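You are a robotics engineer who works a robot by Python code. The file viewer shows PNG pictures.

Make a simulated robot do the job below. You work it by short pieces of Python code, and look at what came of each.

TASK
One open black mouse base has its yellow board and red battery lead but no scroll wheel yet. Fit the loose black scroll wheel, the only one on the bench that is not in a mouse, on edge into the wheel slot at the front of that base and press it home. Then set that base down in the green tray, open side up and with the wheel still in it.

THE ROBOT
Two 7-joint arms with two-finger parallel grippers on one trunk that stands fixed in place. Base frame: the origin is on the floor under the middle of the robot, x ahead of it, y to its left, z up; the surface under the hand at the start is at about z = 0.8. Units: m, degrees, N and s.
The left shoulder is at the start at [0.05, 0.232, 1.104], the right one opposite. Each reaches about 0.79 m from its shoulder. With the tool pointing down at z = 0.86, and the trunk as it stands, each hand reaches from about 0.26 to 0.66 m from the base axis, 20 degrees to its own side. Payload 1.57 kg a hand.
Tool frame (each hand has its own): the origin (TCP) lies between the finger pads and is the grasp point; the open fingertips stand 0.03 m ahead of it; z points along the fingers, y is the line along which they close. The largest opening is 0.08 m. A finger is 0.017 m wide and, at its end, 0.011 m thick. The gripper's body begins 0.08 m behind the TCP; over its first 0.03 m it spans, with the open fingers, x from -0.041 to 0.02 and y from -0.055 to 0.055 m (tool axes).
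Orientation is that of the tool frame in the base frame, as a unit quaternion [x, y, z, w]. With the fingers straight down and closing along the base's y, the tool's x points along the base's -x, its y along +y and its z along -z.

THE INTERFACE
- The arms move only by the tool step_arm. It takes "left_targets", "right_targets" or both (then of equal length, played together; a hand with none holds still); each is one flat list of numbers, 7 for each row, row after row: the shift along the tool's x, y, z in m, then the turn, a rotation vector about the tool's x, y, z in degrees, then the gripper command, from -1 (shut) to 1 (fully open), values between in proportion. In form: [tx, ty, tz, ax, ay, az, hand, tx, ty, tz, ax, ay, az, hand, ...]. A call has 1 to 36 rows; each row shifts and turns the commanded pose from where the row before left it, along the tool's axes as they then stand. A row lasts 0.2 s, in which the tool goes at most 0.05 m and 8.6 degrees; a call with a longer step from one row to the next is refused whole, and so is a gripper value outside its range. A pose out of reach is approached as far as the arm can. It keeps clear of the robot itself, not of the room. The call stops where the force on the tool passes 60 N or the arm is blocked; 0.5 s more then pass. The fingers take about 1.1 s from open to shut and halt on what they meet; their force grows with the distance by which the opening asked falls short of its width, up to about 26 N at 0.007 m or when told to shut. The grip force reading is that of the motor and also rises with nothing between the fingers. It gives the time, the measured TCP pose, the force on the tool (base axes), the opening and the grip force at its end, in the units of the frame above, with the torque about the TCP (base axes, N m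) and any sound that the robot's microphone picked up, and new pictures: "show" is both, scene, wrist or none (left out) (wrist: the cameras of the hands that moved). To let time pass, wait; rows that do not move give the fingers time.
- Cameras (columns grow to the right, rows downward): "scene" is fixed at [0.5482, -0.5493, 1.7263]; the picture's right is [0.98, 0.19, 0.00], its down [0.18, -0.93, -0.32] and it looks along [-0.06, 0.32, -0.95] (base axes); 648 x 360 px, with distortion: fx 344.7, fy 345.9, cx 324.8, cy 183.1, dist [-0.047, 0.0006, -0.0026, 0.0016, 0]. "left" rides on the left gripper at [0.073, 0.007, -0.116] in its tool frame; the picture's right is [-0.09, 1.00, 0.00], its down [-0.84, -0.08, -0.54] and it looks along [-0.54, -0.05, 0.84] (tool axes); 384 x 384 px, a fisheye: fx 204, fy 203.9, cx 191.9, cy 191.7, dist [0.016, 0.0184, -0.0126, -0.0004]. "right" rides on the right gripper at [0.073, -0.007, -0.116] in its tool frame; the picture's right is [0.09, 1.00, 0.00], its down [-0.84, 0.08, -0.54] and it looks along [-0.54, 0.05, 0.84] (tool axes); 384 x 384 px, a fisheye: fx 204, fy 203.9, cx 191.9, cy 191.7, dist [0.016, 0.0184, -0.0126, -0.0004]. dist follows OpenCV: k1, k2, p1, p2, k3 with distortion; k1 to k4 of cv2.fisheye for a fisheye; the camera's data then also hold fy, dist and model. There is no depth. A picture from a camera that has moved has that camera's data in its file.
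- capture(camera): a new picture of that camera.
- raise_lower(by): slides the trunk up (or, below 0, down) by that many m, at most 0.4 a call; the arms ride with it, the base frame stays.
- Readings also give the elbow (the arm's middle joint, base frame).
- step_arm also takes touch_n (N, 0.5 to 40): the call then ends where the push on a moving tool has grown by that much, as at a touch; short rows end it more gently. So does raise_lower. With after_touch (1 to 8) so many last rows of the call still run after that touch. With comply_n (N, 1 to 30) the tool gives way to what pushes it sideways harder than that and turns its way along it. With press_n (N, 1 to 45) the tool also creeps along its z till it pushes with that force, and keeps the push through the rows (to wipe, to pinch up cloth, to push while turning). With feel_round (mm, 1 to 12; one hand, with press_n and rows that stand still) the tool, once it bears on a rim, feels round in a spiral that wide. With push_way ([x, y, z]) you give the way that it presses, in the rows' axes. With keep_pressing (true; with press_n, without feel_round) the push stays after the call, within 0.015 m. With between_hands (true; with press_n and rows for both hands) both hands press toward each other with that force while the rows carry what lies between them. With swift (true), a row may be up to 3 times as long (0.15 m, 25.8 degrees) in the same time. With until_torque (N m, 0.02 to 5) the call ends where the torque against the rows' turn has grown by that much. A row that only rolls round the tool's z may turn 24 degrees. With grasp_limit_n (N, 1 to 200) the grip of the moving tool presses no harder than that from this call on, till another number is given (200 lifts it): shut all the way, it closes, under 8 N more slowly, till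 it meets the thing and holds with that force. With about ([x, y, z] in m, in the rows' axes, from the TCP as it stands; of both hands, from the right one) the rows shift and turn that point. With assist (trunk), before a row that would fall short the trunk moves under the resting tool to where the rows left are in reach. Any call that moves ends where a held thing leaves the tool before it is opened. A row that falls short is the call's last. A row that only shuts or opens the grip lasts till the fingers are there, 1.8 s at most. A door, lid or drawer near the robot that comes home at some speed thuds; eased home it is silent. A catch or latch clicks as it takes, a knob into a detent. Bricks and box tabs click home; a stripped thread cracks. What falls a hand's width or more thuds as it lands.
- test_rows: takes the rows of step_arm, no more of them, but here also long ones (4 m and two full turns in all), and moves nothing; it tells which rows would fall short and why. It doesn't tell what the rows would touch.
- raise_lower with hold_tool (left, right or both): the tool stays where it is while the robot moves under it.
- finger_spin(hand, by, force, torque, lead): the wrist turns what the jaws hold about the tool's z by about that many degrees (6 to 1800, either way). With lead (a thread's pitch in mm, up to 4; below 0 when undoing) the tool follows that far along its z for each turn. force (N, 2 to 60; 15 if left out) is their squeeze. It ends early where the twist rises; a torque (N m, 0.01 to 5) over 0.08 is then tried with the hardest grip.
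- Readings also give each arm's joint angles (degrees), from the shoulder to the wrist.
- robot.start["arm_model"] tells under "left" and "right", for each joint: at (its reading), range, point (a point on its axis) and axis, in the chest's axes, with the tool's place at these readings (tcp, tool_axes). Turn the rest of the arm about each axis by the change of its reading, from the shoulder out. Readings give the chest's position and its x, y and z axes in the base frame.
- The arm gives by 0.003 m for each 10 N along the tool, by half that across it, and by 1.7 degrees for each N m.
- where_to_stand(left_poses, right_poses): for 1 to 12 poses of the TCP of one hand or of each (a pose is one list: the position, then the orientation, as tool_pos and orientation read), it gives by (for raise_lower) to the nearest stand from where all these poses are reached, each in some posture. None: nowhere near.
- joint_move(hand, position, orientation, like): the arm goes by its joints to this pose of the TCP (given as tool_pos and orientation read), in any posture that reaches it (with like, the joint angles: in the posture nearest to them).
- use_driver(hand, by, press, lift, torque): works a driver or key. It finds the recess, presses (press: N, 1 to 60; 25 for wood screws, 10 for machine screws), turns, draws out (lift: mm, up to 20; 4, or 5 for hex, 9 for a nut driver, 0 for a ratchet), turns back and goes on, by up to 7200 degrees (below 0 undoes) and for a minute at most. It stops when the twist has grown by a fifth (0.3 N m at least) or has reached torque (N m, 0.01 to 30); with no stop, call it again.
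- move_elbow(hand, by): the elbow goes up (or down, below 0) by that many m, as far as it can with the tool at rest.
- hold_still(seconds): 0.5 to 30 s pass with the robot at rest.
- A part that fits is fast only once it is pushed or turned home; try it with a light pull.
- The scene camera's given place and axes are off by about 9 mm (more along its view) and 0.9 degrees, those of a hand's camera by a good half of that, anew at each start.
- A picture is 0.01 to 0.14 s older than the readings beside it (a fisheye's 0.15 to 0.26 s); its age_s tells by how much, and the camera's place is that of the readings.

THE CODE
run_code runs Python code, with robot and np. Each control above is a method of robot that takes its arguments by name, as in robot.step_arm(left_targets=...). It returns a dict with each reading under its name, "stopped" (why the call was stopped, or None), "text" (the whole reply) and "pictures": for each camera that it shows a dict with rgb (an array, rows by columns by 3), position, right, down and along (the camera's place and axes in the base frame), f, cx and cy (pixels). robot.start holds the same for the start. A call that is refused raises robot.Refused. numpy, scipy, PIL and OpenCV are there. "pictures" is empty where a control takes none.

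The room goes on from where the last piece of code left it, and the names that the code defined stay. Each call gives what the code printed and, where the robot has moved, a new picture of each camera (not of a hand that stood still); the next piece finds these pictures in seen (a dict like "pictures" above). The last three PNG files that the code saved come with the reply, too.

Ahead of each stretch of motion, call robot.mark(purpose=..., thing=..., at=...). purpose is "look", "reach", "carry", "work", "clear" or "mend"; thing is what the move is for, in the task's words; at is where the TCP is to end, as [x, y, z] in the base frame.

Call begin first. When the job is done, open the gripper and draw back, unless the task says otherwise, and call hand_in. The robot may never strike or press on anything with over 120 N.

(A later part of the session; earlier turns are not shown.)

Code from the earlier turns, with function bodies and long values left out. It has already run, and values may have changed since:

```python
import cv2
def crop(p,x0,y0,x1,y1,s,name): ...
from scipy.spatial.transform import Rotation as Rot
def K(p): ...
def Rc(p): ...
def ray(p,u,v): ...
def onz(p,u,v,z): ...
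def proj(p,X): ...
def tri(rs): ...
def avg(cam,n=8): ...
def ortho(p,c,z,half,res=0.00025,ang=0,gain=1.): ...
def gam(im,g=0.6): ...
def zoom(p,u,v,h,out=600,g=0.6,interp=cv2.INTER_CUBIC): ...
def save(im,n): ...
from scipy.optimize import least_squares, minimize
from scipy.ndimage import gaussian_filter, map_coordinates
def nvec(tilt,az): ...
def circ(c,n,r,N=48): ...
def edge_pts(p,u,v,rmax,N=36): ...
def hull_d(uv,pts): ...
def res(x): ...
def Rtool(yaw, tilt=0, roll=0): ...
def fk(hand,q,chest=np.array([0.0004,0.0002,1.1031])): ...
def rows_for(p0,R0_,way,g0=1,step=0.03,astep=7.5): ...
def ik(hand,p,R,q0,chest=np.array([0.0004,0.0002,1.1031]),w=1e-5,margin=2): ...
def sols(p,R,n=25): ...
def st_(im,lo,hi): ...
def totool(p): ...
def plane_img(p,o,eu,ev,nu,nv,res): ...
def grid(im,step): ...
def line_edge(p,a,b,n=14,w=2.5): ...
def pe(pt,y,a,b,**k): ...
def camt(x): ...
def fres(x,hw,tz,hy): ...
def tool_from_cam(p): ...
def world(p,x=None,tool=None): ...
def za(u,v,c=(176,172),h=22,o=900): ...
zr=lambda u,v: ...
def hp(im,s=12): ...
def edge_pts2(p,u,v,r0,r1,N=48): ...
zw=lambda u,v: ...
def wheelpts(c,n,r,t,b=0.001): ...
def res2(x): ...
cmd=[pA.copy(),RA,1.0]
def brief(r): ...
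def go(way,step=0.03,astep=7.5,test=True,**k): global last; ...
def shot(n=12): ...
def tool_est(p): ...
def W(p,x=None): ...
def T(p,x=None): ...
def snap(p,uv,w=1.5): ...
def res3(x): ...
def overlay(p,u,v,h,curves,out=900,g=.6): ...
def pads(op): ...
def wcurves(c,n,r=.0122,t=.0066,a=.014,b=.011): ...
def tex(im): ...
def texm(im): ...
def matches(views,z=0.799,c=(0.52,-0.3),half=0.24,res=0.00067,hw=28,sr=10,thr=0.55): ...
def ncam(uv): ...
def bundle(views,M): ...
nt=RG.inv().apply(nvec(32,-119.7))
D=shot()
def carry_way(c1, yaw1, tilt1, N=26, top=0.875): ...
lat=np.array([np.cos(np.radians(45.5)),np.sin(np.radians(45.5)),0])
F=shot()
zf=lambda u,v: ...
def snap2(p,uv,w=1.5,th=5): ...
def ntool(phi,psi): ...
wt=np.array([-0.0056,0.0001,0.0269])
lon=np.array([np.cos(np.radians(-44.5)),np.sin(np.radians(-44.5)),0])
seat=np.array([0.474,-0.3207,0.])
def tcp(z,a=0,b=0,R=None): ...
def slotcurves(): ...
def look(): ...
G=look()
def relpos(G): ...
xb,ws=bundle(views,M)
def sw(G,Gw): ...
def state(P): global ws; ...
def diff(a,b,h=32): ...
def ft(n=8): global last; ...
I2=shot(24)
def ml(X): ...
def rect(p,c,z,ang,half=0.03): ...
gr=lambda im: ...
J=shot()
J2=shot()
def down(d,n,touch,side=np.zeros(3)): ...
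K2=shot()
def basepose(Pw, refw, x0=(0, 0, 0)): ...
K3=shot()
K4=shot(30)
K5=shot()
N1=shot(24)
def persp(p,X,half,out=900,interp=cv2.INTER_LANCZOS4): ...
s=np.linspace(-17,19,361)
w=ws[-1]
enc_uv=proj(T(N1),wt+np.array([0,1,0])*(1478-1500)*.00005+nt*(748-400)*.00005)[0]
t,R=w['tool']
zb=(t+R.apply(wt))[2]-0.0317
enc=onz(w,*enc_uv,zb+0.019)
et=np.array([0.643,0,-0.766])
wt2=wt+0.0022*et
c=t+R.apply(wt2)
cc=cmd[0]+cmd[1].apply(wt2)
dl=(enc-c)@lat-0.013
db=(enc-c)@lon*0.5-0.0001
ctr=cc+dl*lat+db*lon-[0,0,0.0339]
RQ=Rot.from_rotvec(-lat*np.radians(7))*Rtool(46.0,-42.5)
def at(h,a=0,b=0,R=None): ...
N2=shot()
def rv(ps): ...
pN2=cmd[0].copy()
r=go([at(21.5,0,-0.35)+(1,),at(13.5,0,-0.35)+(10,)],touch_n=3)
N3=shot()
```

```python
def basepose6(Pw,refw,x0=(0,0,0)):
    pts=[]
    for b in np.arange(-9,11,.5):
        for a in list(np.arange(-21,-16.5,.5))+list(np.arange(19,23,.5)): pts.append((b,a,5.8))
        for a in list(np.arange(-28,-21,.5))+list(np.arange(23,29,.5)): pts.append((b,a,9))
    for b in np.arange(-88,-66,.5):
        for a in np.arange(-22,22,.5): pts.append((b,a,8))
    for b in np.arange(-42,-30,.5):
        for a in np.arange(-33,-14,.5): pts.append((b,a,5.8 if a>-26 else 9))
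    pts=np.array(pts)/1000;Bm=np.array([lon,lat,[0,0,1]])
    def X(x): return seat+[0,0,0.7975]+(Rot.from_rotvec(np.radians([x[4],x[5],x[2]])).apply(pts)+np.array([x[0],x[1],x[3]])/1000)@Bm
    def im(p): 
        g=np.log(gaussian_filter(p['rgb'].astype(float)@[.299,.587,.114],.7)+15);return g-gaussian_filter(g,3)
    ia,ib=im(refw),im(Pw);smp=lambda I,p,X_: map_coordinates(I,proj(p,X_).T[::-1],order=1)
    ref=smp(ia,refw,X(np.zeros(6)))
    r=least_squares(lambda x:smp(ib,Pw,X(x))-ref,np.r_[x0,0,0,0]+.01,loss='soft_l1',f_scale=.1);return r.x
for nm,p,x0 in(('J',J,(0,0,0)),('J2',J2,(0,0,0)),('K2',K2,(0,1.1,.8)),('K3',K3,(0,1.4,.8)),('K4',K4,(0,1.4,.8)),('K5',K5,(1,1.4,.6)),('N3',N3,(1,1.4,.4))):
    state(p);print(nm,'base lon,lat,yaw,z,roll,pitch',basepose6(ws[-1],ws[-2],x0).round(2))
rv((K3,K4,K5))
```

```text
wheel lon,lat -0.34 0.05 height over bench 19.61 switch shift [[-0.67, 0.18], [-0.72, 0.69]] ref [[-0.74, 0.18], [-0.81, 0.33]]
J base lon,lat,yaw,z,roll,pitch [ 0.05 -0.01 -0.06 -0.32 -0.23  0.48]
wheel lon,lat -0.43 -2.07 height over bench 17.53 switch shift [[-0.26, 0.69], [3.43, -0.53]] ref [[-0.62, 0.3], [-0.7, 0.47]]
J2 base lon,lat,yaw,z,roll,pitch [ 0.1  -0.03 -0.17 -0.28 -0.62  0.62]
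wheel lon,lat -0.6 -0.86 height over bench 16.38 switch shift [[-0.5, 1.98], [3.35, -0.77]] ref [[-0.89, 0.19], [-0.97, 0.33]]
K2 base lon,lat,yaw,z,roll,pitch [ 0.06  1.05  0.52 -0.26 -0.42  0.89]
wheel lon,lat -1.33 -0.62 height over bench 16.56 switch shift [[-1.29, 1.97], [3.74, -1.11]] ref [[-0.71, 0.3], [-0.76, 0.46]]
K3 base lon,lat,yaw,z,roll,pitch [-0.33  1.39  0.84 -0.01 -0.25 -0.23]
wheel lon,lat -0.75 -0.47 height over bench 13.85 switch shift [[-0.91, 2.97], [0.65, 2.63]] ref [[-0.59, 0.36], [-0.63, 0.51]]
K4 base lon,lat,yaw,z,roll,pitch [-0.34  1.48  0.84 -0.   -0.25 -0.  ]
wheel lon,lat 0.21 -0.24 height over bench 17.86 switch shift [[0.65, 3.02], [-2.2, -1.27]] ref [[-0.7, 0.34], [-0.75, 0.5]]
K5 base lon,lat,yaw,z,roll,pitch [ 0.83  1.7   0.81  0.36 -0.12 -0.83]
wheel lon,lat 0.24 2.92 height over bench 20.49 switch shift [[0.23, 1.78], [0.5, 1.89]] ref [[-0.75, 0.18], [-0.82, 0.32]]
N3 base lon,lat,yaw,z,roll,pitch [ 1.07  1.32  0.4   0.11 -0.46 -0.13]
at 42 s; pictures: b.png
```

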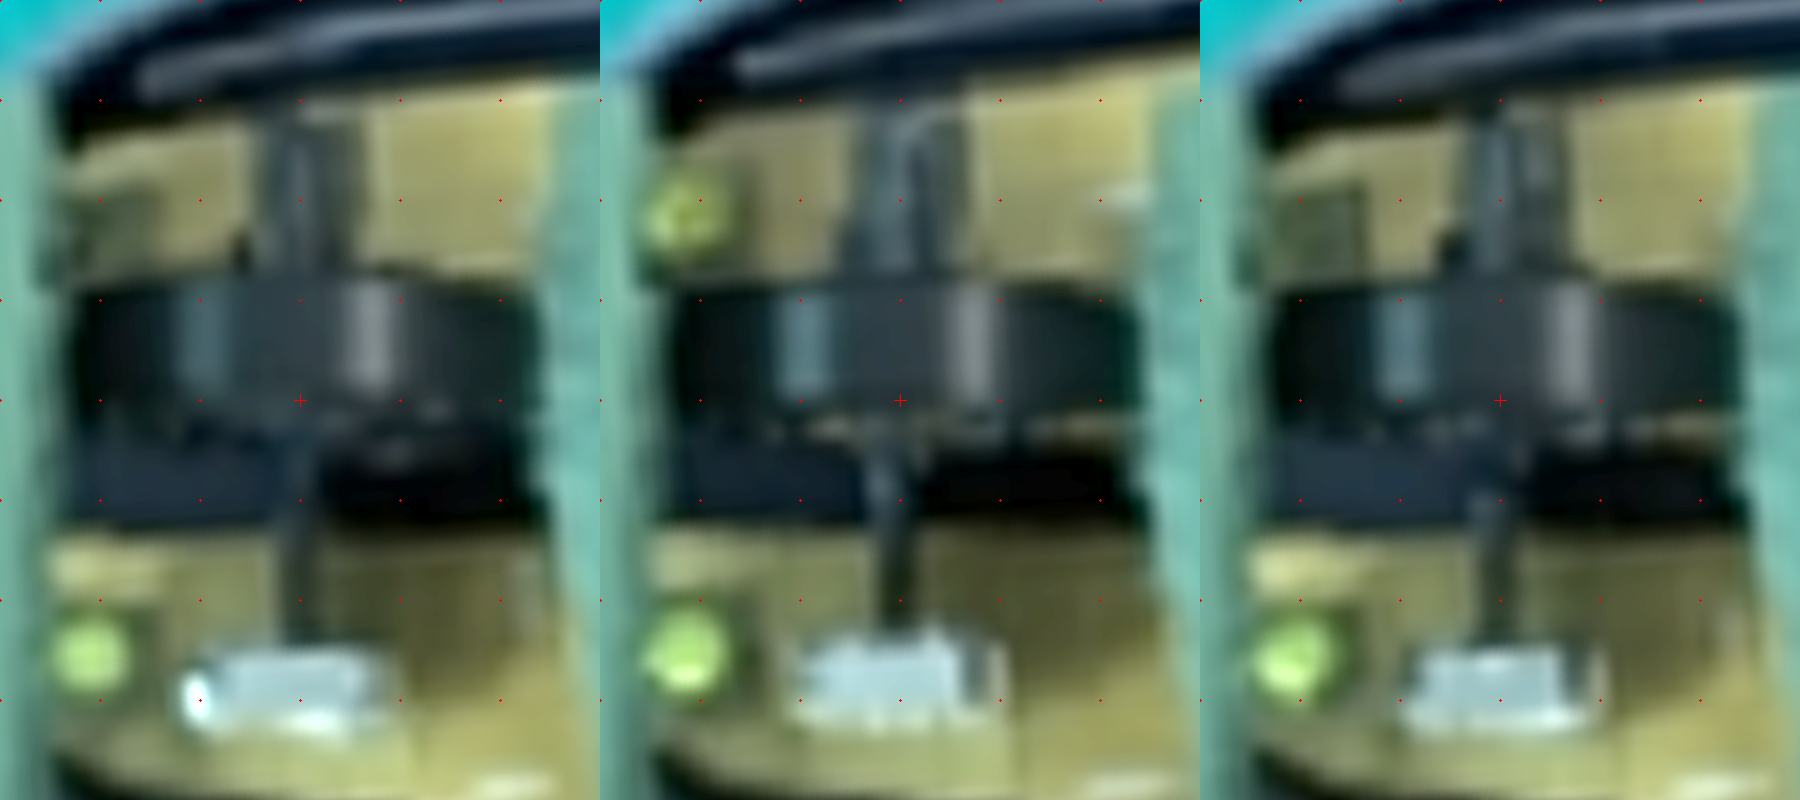

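```python
cmd[0]=at(20.6,0,-0.35)[0];N3['cmd']=(cmd[0].copy(),RQ)
robot.mark(purpose="work",thing="press the scroll wheel home",at=at(16)[0].tolist())
r=go([at(17.3,0,-0.35)+(4,),at(17.3,0,-0.35)+(2,)])
ft(4)
N4=shot();state(N4);print(basepose6(ws[-1],ws[-2],(1,1.4,.4)));rv((N2,N3,N4));diff(N3,N4,28)
```

```text
stopped: None | pos [ 0.4833 -0.3076  0.8413] d_cmd(mm) [-0.5045 -1.6597  5.7442] rot err [-0.34  0.16  0.33]
clock: 43.4
right_contact_force: [-1.9, -1.1, 7.0]
right_mean force: [-1.6, -0.43, 6.8]
right_wrist_torque: [0.01, 0.02, -0.02]
right_opening: 0.024
right_finger_force: 16.0
right_joint angles: [90.4, 19.3, -119.1, 54.7, -87.7, 107.5, 168.8]
right_elbow: [0.3337, -0.314, 1.0998]
right joints allow a turn about the tool's z of: [0.0, -340.0]
chest position: [-0.0004, 0.001, 1.1072]
clock 44.6 F lon,lat,z -0.13222353951458007 -0.9711549493248933 6.449999999999999 T [-0.0375  0.0225  0.0075] sd [0.0179 0.013  0.0228] [0.2278 0.255  0.7228] contact lat mm 10.981997816533667 lon mm -0.8330409826536399
cam-derived d_cmd [ 1.3344 -0.6439  5.9005] [-0.31  0.11  0.23]
wheel lon,lat 0.24 3.14 height over bench 20.28 switch shift [[0.25, 1.95], [0.44, 2.14]] ref [[-0.69, 0.37], [-0.76, 0.53]]
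[ 1.0571  1.2825  0.4082  0.1269 -0.5361 -0.093 ]
at 45 s; pictures: scene, b.png, a.png
```

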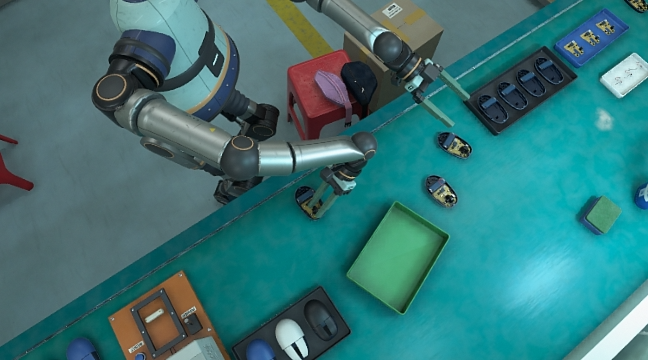

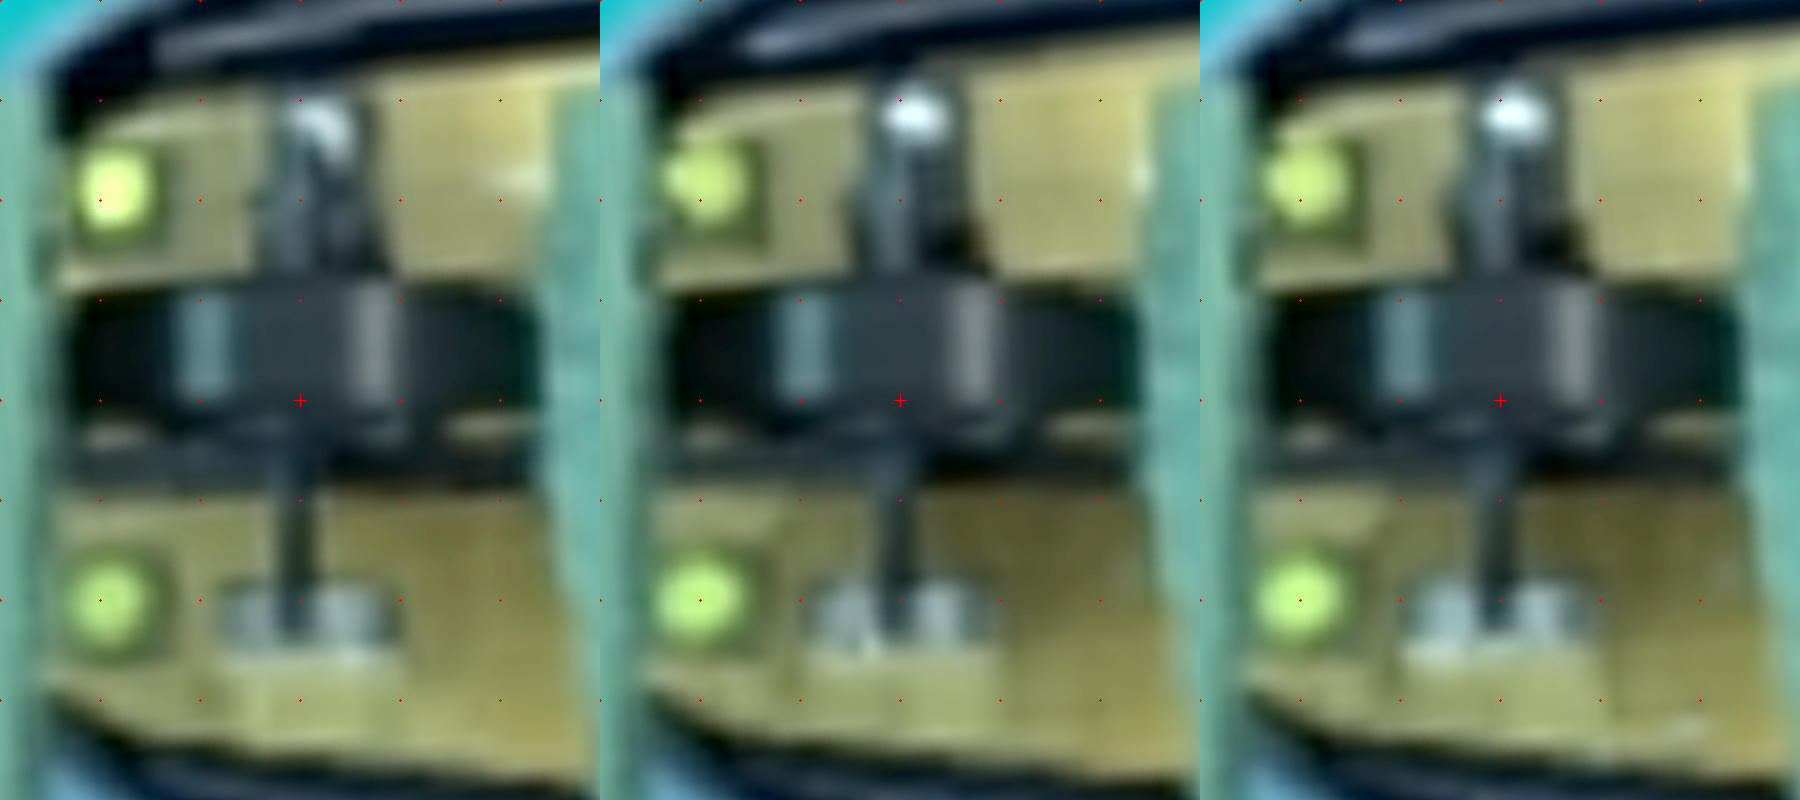

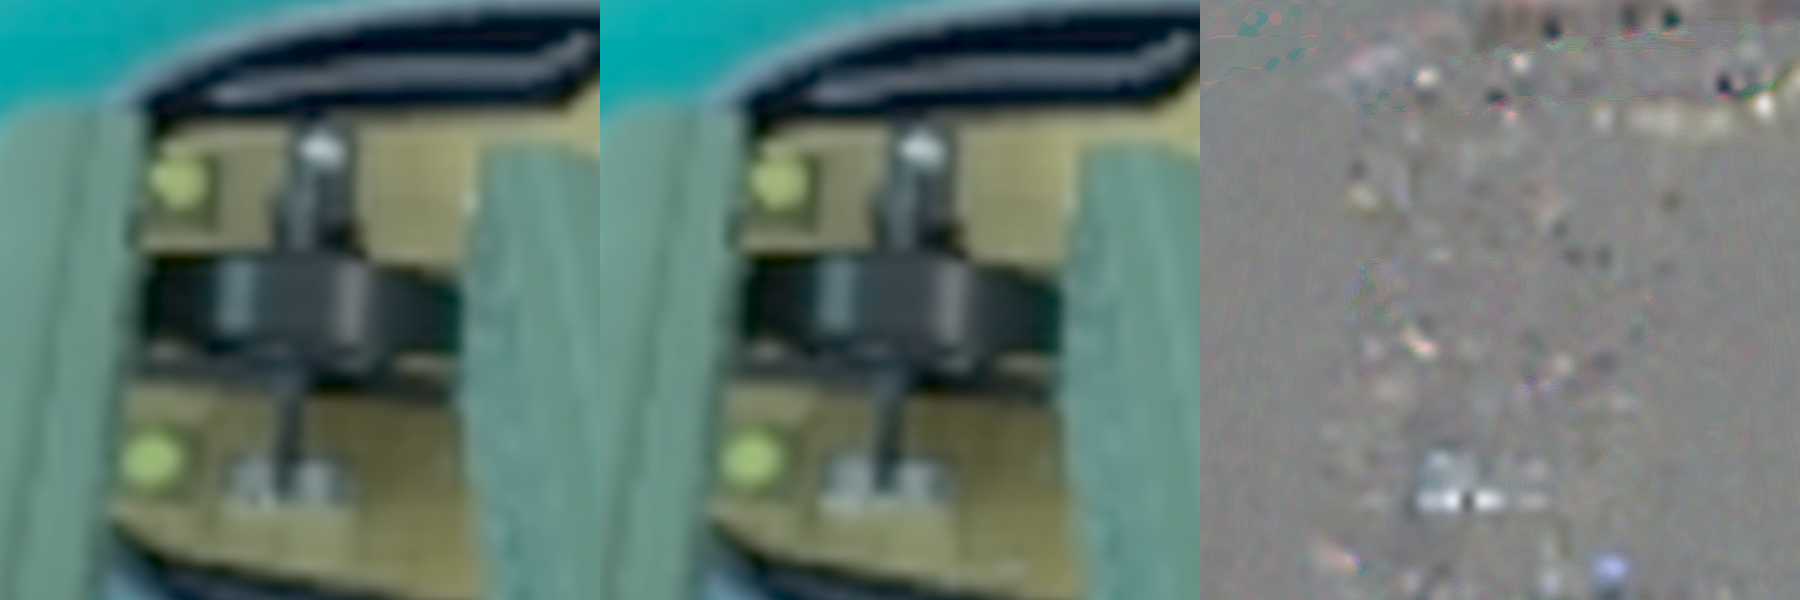

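```python
r=go([at(17.3,0,-0.35)+(1,),at(13.3,-0.5,-0.35)+(5,),at(13.3,-0.5,-0.35)+(3,)],grasp_limit_n=200)
N5=shot();state(N5);print(basepose6(ws[-1],ws[-2],(1,1.4,.4)));rv((N3,N4,N5));diff(N4,N5,28)
def where(r):
    Fm=np.array(r.get('right_mean force',r['right_contact_force']));Tc=np.array(r['right_wrist_torque'])-np.cross(cmd[1].apply(wt),Fm)
    print('F lon,lat,z',round(Fm@lon,2),round(Fm@lat,2),Fm[2],'T at wheel lon,lat',round(Tc@lon,3),round(Tc@lat,3),'contact lat,lon mm',round(Tc@lon/Fm[2]*1000,1),round(-Tc@lat/Fm[2]*1000,1))
where(r)
```

```text
stopped: None | pos [ 0.4826 -0.3051  0.8401] d_cmd(mm) [-0.8541  1.197   8.5442] rot err [-0.37  0.2  -0.06]
clock: 46.5
right_contact_force: [-2.3, -1.5, 13.2]
right_mean force: [-1.64, -0.76, 12.84]
right_wrist_torque: [-0.03, 0.05, -0.02]
right_opening: 0.0237
right_finger_force: 25.2
right_joint angles: [90.0, 19.1, -119.1, 54.0, -87.8, 107.4, 168.7]
right_elbow: [0.3342, -0.3123, 1.0988]
right joints allow a turn about the tool's z of: [0.0, -340.0]
chest position: [-0.0008, 0.0013, 1.1073]
cam-derived d_cmd [ 0.8502 -0.6599  7.2247] [-0.36  0.13  0.02]
wheel lon,lat 0.12 3.07 height over bench 18.84 switch shift [[-0.04, 1.85], [0.08, 1.95]] ref [[-0.98, 0.2], [-1.06, 0.39]]
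[ 0.7656  1.3434  0.511   0.208  -0.9813 -0.6322]
F lon,lat,z -0.64 -1.69 12.84 T at wheel lon,lat 0.164 0.037 contact lat,lon mm 12.7 -2.9
at 47 s; pictures: scene, b.png, a.png
```

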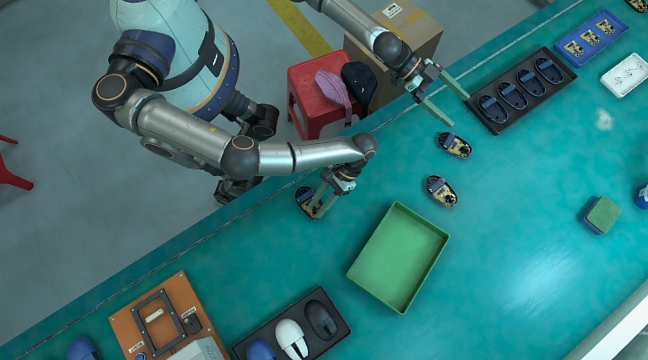

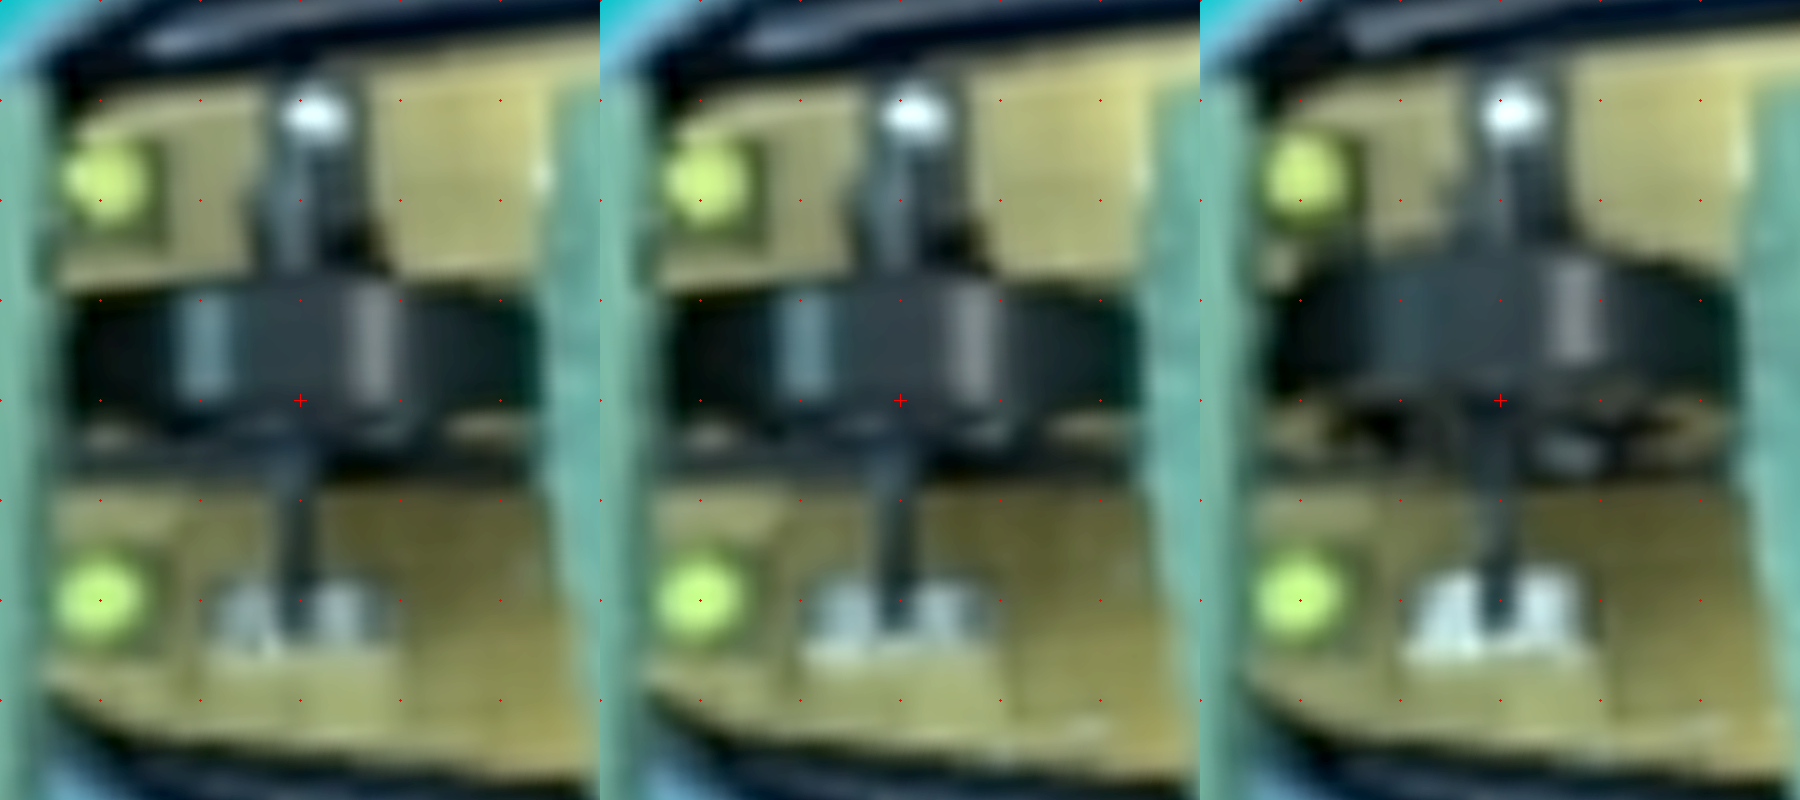

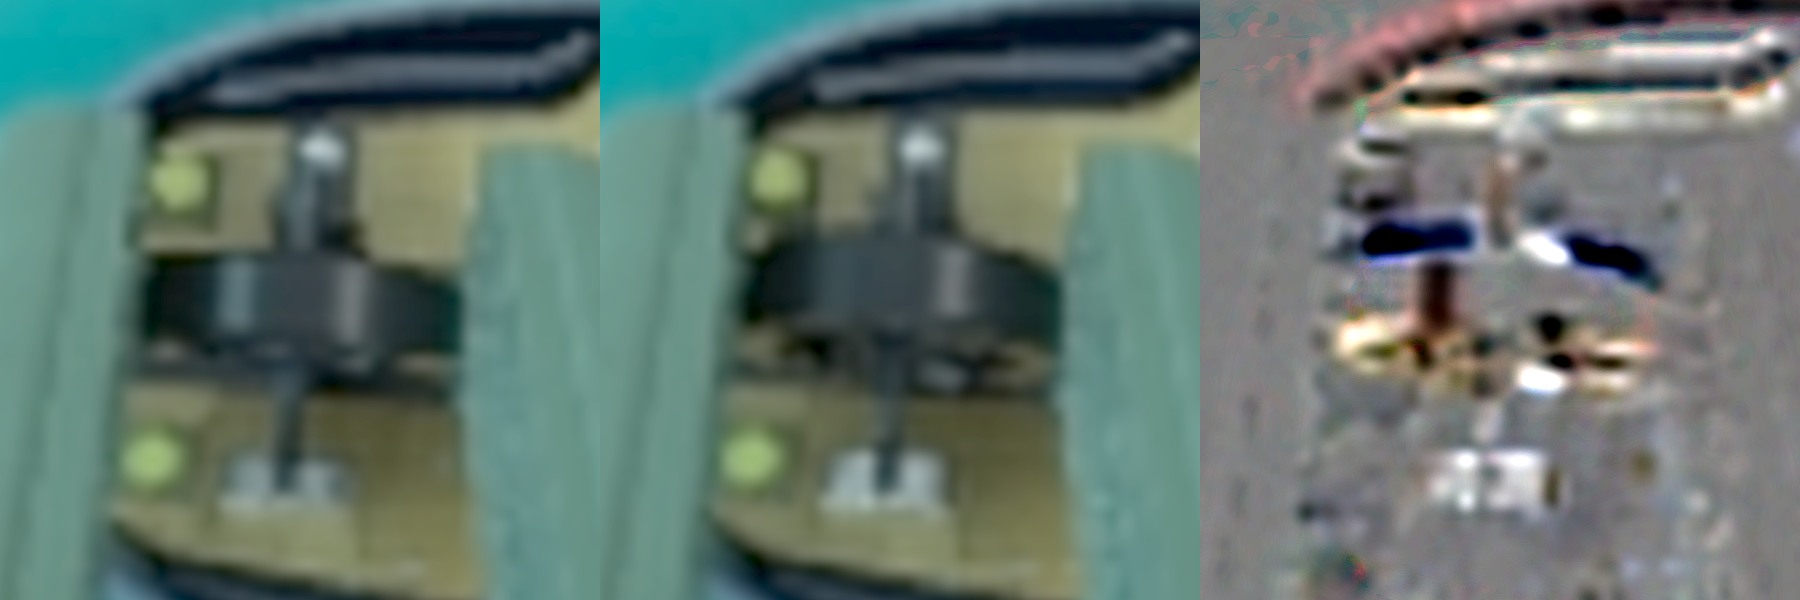

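```python
ctr2=at(22.5)[0]+RQ.apply(wt)-[0,0,0.02234]-0.00037*lon-0.00298*lat   # commanded coordinates of the measuring frame's origin
RS=Rot.from_rotvec(-lat*np.radians(7))*Rtool(45.8,-45)
def at2(h,a,b,R=None):
    R=RS if R is None else R;return (ctr2+[0,0,h/1000]+a/1000*lat+b/1000*lon-R.apply(wt),R,-1)
robot.mark(purpose="mend",thing="scroll wheel into the wheel slot",at=at2(14.5,-0.6,0.1)[0].tolist())
r=go([at2(21.3,2.7,0.1,RQ)+(2,),at2(21.3,-0.9,0.1)+(2,),at2(17.5,-0.9,0.1)+(3,),at2(14.6,-0.3,0.1)+(4,),at2(14.6,-0.3,0.1)+(3,)]);where(r)
bp=np.array([1,1.4,.4])
def chk():
    global bp
    P=shot();state(P);b=basepose6(ws[-1],ws[-2],bp);bp=b[:3];print('base lon,lat,yaw,z,roll,pitch',b.round(2));return P
O1=chk();rv((K3,K4,O1))
```

```text
stopped: None | pos [ 0.4823 -0.3093  0.8357] d_cmd(mm) [-0.0614 -1.6047  3.3092] rot err [ 0.14 -0.   -0.21]
clock: 49.4
right_contact_force: [0.0, -0.4, 3.5]
right_mean force: [0.2, -0.24, 3.28]
right_wrist_torque: [-0.03, 0.05, 0.02]
right_opening: 0.0237
right_finger_force: 25.4
right_joint angles: [88.9, 17.7, -119.7, 51.2, -87.7, 108.7, 167.8]
right_elbow: [0.3356, -0.3029, 1.0898]
right joints allow a turn about the tool's z of: [0.0, -340.0]
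chest position: [-0.0, 0.0009, 1.1072]
F lon,lat,z 0.31 -0.03 3.28 T at wheel lon,lat -0.006 0.031 contact lat,lon mm -1.9 -9.4
cam-derived d_cmd [ 0.1737 -0.8965  3.4694] [ 0.08  0.08 -0.14]
wheel lon,lat 0.2 -0.2 height over bench 15.45 switch shift [[-0.26, 2.38], [4.49, -2.68]] ref [[-0.74, 0.22], [-0.8, 0.37]]
base lon,lat,yaw,z,roll,pitch [ 0.5   1.8   0.71  0.03 -0.48 -0.34]
at 49 s; pictures: scene, right, b.png
```

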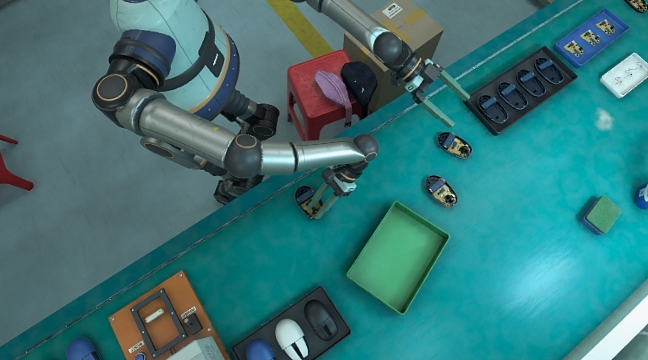

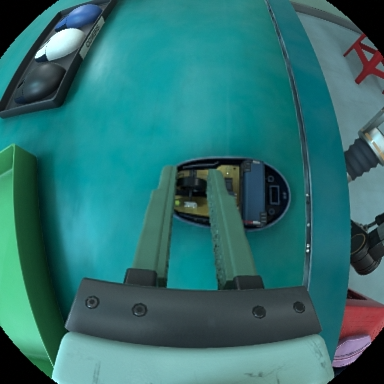

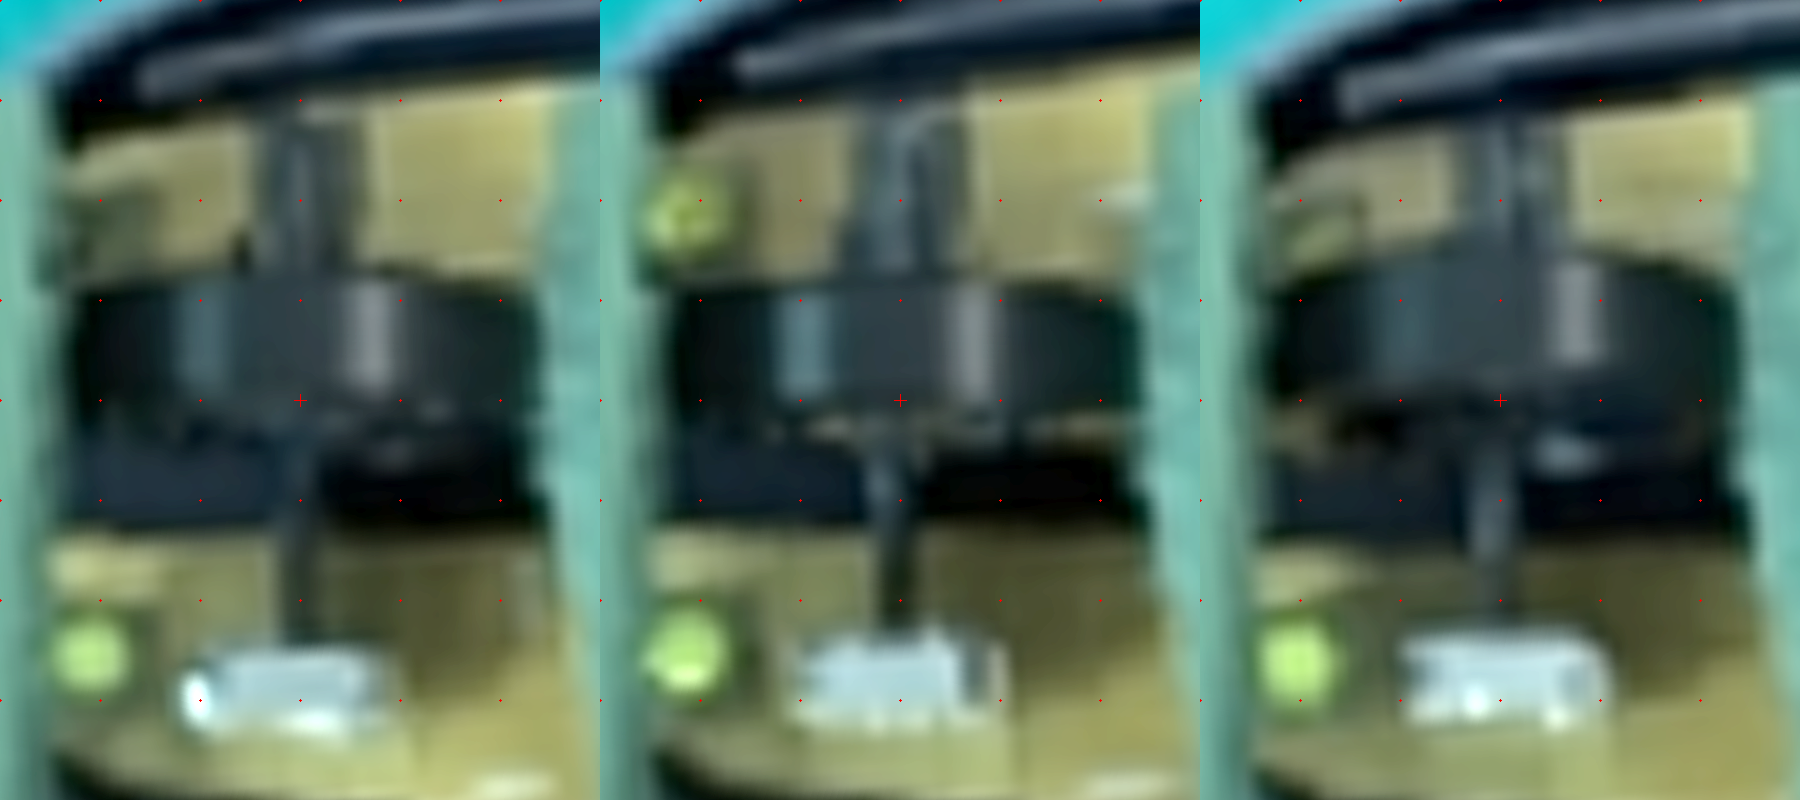

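```python
robot.mark(purpose="work",thing="press the scroll wheel home",at=at2(14.5,-0.3,0.1)[0].tolist())
r=go([at2(12.4,-0.2,-0.2)+(3,),at2(12.4,-0.2,-0.2)+(2,)]);where(r);ft(4)
O2=chk();rv((K4,O1,O2));diff(O1,O2,28)
```

```text
stopped: None | pos [ 0.482  -0.3078  0.835 ] d_cmd(mm) [-0.2175 -0.3863  4.8092] rot err [ 0.02  0.29 -0.27]
clock: 50.5
right_contact_force: [-0.3, -0.3, 8.2]
right_mean force: [-0.36, -0.59, 7.01]
right_wrist_torque: [0.0, 0.21, 0.0]
right_opening: 0.0237
right_finger_force: 25.4
right_joint angles: [88.6, 17.4, -119.8, 50.6, -87.8, 108.8, 167.5]
right_elbow: [0.3341, -0.3057, 1.0909]
right joints allow a turn about the tool's z of: [0.0, -340.0]
chest position: [-0.0003, 0.0011, 1.1073]
F lon,lat,z 0.16 -0.67 7.01 T at wheel lon,lat -0.026 0.173 contact lat,lon mm -3.7 -24.7
clock 51.7 F lon,lat,z 0.23976470932049904 -0.8860095282582782 7.199999999999999 T [0.015  0.2075 0.02  ] sd [0.0112 0.0192 0.0212] [0.3041 0.4743 0.2121] contact lat mm -0.8449813310814924 lon mm -25.5550676793464
cam-derived d_cmd [ 1.208  -1.5787  4.0678] [-0.05  0.2  -0.18]
wheel lon,lat 0.16 0.0 height over bench 14.71 switch shift [[-0.1, 2.9], [4.41, -2.68]] ref [[-0.82, 0.26], [-0.88, 0.43]]
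base lon,lat,yaw,z,roll,pitch [ 0.68  1.78  0.5  -0.14 -0.15  0.48]
at 52 s; pictures: scene, b.png, a.png
```

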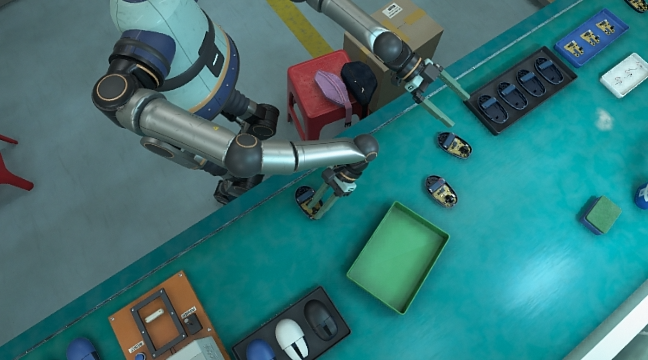

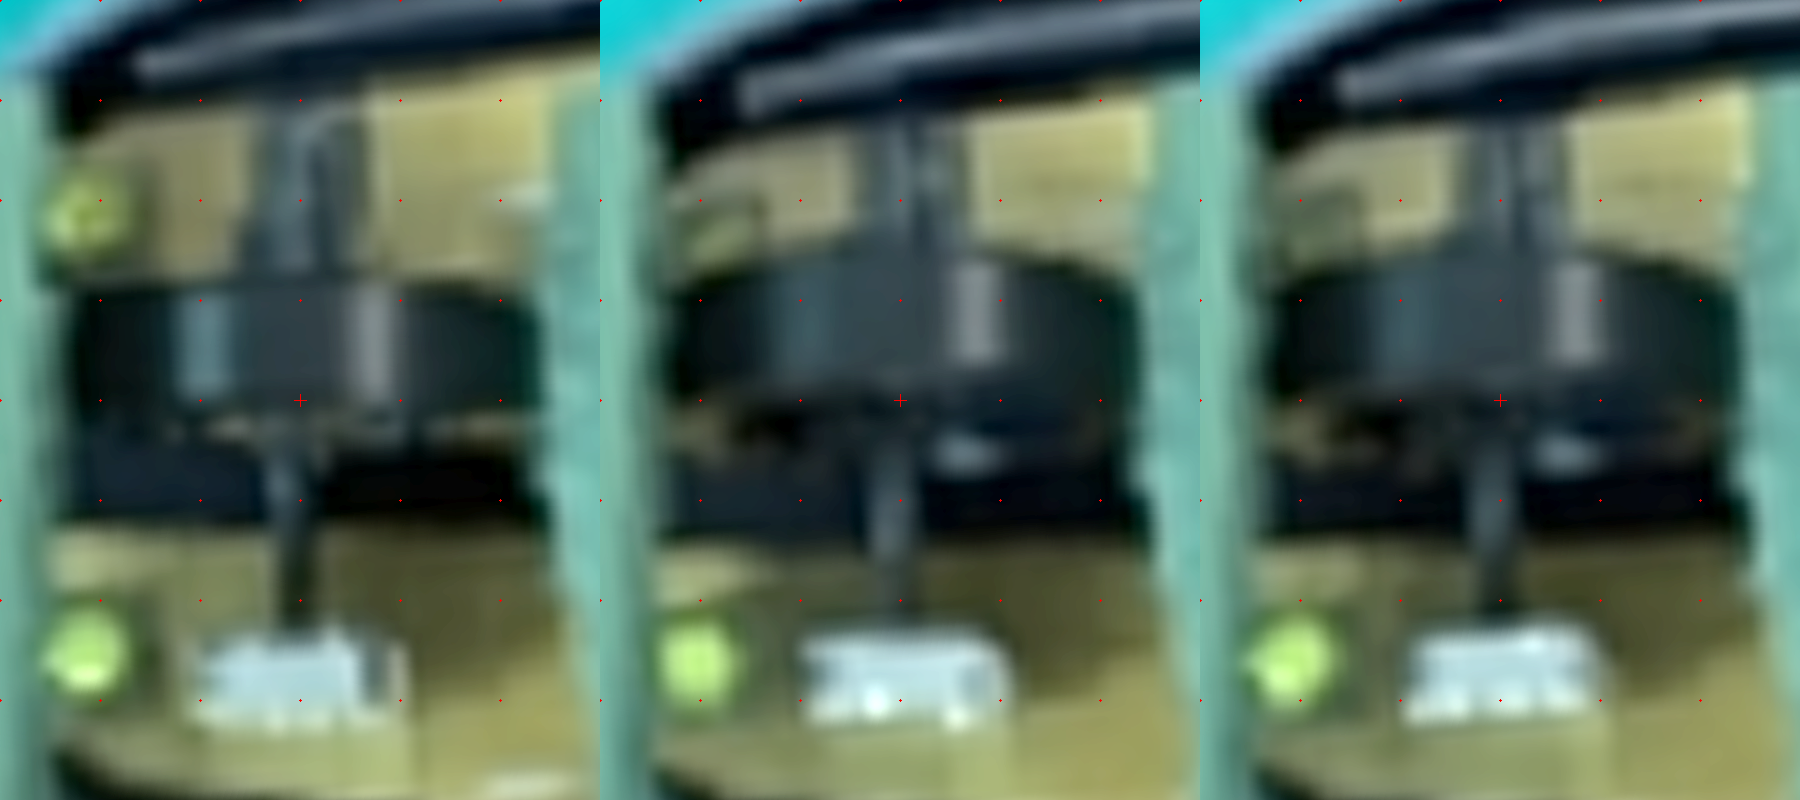

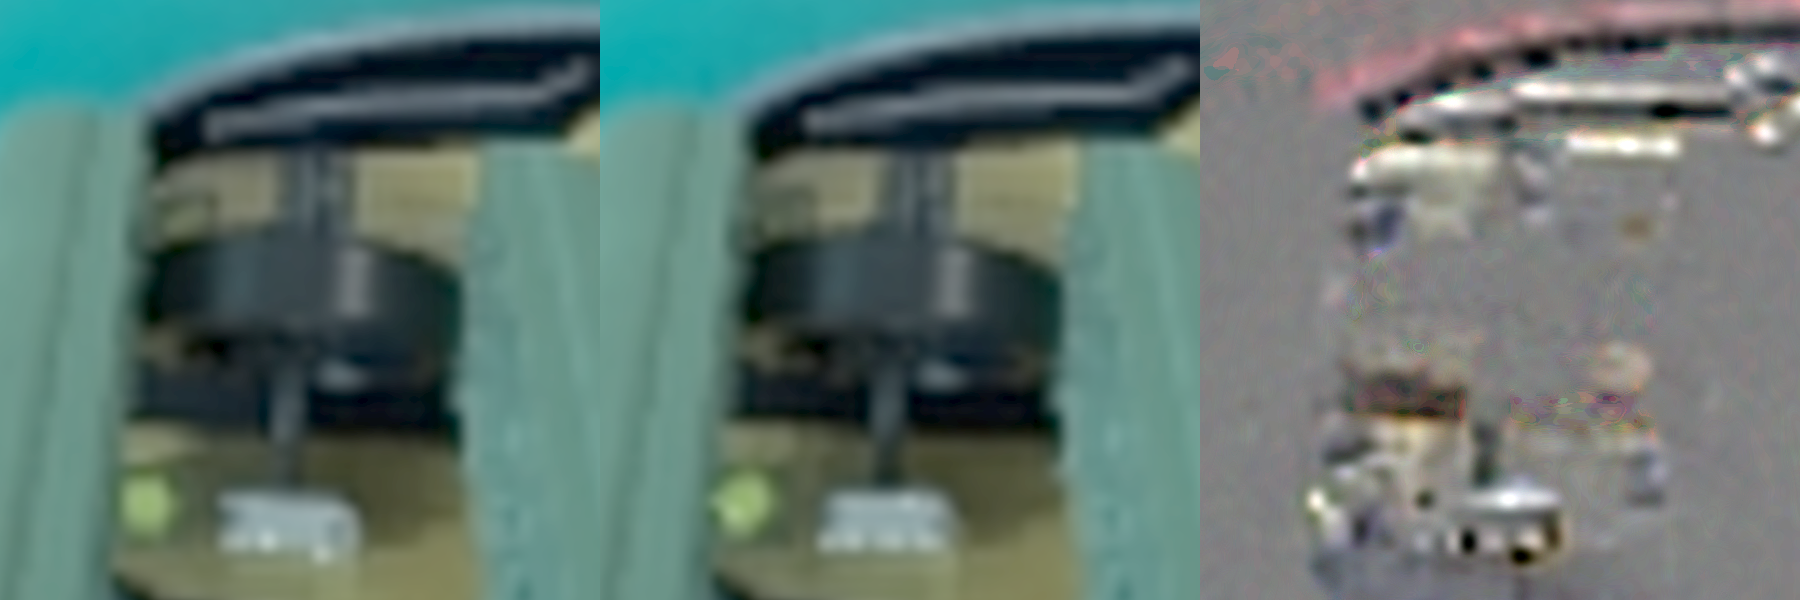

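```python
RT=Rot.from_rotvec(-lat*np.radians(5.8))*Rtool(45.9,-46)
robot.mark(purpose="work",thing="scroll wheel's axle into the encoder",at=at2(15,2,0,RT)[0].tolist())
r=go([at2(15.6,-0.2,-0.2,RT)+(2,),at2(16.0,1.8,-0.2,RT)+(4,),at2(16.0,1.8,-0.2,RT)+(3,)]);where(r)
O3=chk();rv((O1,O2,O3))
```

```text
stopped: None | pos [ 0.4831 -0.306   0.8363] d_cmd(mm) [-1.1386  0.0367  2.7239] rot err [ 0.14 -0.04 -0.09]
clock: 53.6
right_contact_force: [-0.3, -1.3, 1.1]
right_mean force: [-0.21, -0.55, 0.61]
right_wrist_torque: [0.0, 0.0, 0.0]
right_opening: 0.0237
right_finger_force: 25.6
right_joint angles: [88.1, 15.9, -119.8, 48.0, -87.4, 109.7, 165.6]
right_elbow: [0.335, -0.2962, 1.0899]
right joints allow a turn about the tool's z of: [0.0, -330.0]
chest position: [0.0001, 0.0008, 1.1072]
F lon,lat,z 0.24 -0.54 0.61 T at wheel lon,lat 0.022 0.007 contact lat,lon mm 35.4 -11.0
cam-derived d_cmd [-0.3004 -0.5081  2.6818] [-0.01 -0.04 -0.07]
wheel lon,lat -1.1 2.83 height over bench 15.57 switch shift [[5.04, 0.98], [6.01, -4.75]] ref [[-0.73, 0.12], [-0.8, 0.25]]
base lon,lat,yaw,z,roll,pitch [-0.88  4.97  1.17  0.16 -0.71 -0.25]
at 54 s; pictures: scene, right, b.png
```

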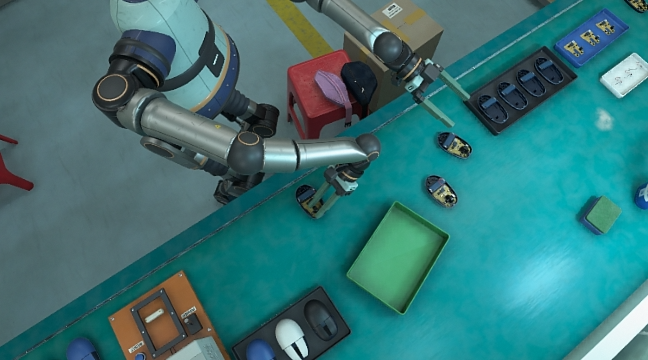

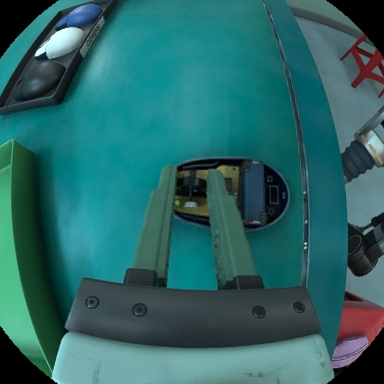

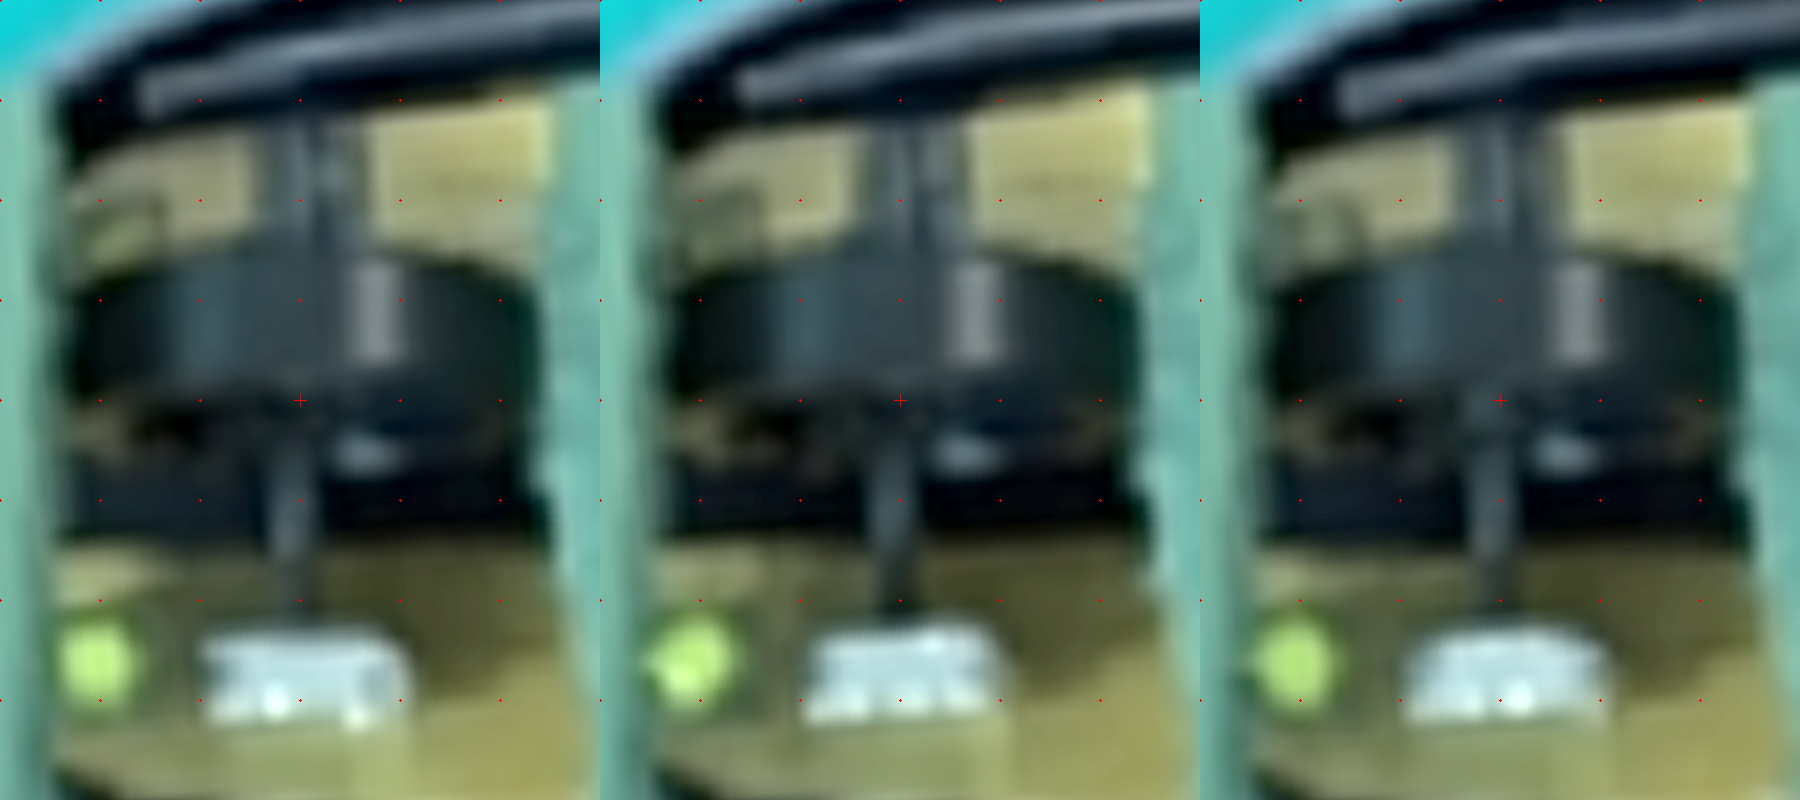

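```python
def swing(c1,Rb,sign,N=27,lift=0.02):
    Ra=cmd[1];za_,zb_=Ra.apply([0,0,1]),Rb.apply([0,0,1])
    ax=np.cross(za_,zb_);sw_=ax/np.linalg.norm(ax)*np.arccos(za_@zb_)
    tw=((Rot.from_rotvec(sw_)*Ra).inv()*Rb).as_rotvec()[2]%(2*np.pi)-(2*np.pi if sign<0 else 0);print('twist',np.degrees(tw))
    ca=cmd[0]+Ra.apply(wt);way=[(cmd[0]+[0,0,0.007]-0.0005*lat,Ra,-1,2),(cmd[0]+[0,0,lift],Ra,-1,1)];ca=ca+[0,0,lift]
    for k in range(1,N+1):
        s=k/N;R=Rot.from_rotvec(sw_*s)*Ra*Rot.from_rotvec([0,0,tw*s])
        c=ca+(c1-ca)*s+np.array([0,0,0.012*np.sin(np.pi*s)]);way.append((c-R.apply(wt),R,-1,1))
    return way
RU=Rtool(46.6-180,-45)
c1=at2(38,-20,-1,RU)[0]+RU.apply(wt)
way=swing(c1,RU,-1)
robot.mark(purpose="mend",thing="scroll wheel, end for end, into the wheel slot",at=at2(15,6,-1,RU)[0].tolist())
r=go(way)
P1=shot(24);P1w=W(P1)
pe_=seat+0.005*lat-0.001*lon+[0,0,0.809]
save(zoom(P1,*proj(P1w,pe_)[0],30,1000,.7,cv2.INTER_LANCZOS4),'a.png')
save(zoom(P1,*proj(P1w,pe_+0.0125*lat)[0],10,800,.7,cv2.INTER_LANCZOS4),'b.png')
```

```text
twist -181.071637692961
stopped: None | pos [ 0.449  -0.3446  0.857 ] d_cmd(mm) [ 0.2265 -0.059   1.0405] rot err [-0.14  0.02 -0.11]
clock: 60.1
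right_contact_force: [-0.2, -0.4, -0.7]
right_wrist_torque: [-0.03, 0.01, 0.02]
right_opening: 0.0237
right_finger_force: 24.9
right_joint angles: [80.5, 86.8, -99.6, 105.5, -62.1, 34.9, -48.4]
right_elbow: [0.0862, -0.5219, 1.0957]
right joints allow a turn about the tool's z of: [220.0, -120.0]
chest position: [0.0002, -0.0003, 1.1067]
cam-derived d_cmd [ 0.6781 -1.4142  0.7014] [-0.03  0.12 -0.14]
at 60 s; pictures: scene, right, a.png, b.png
```

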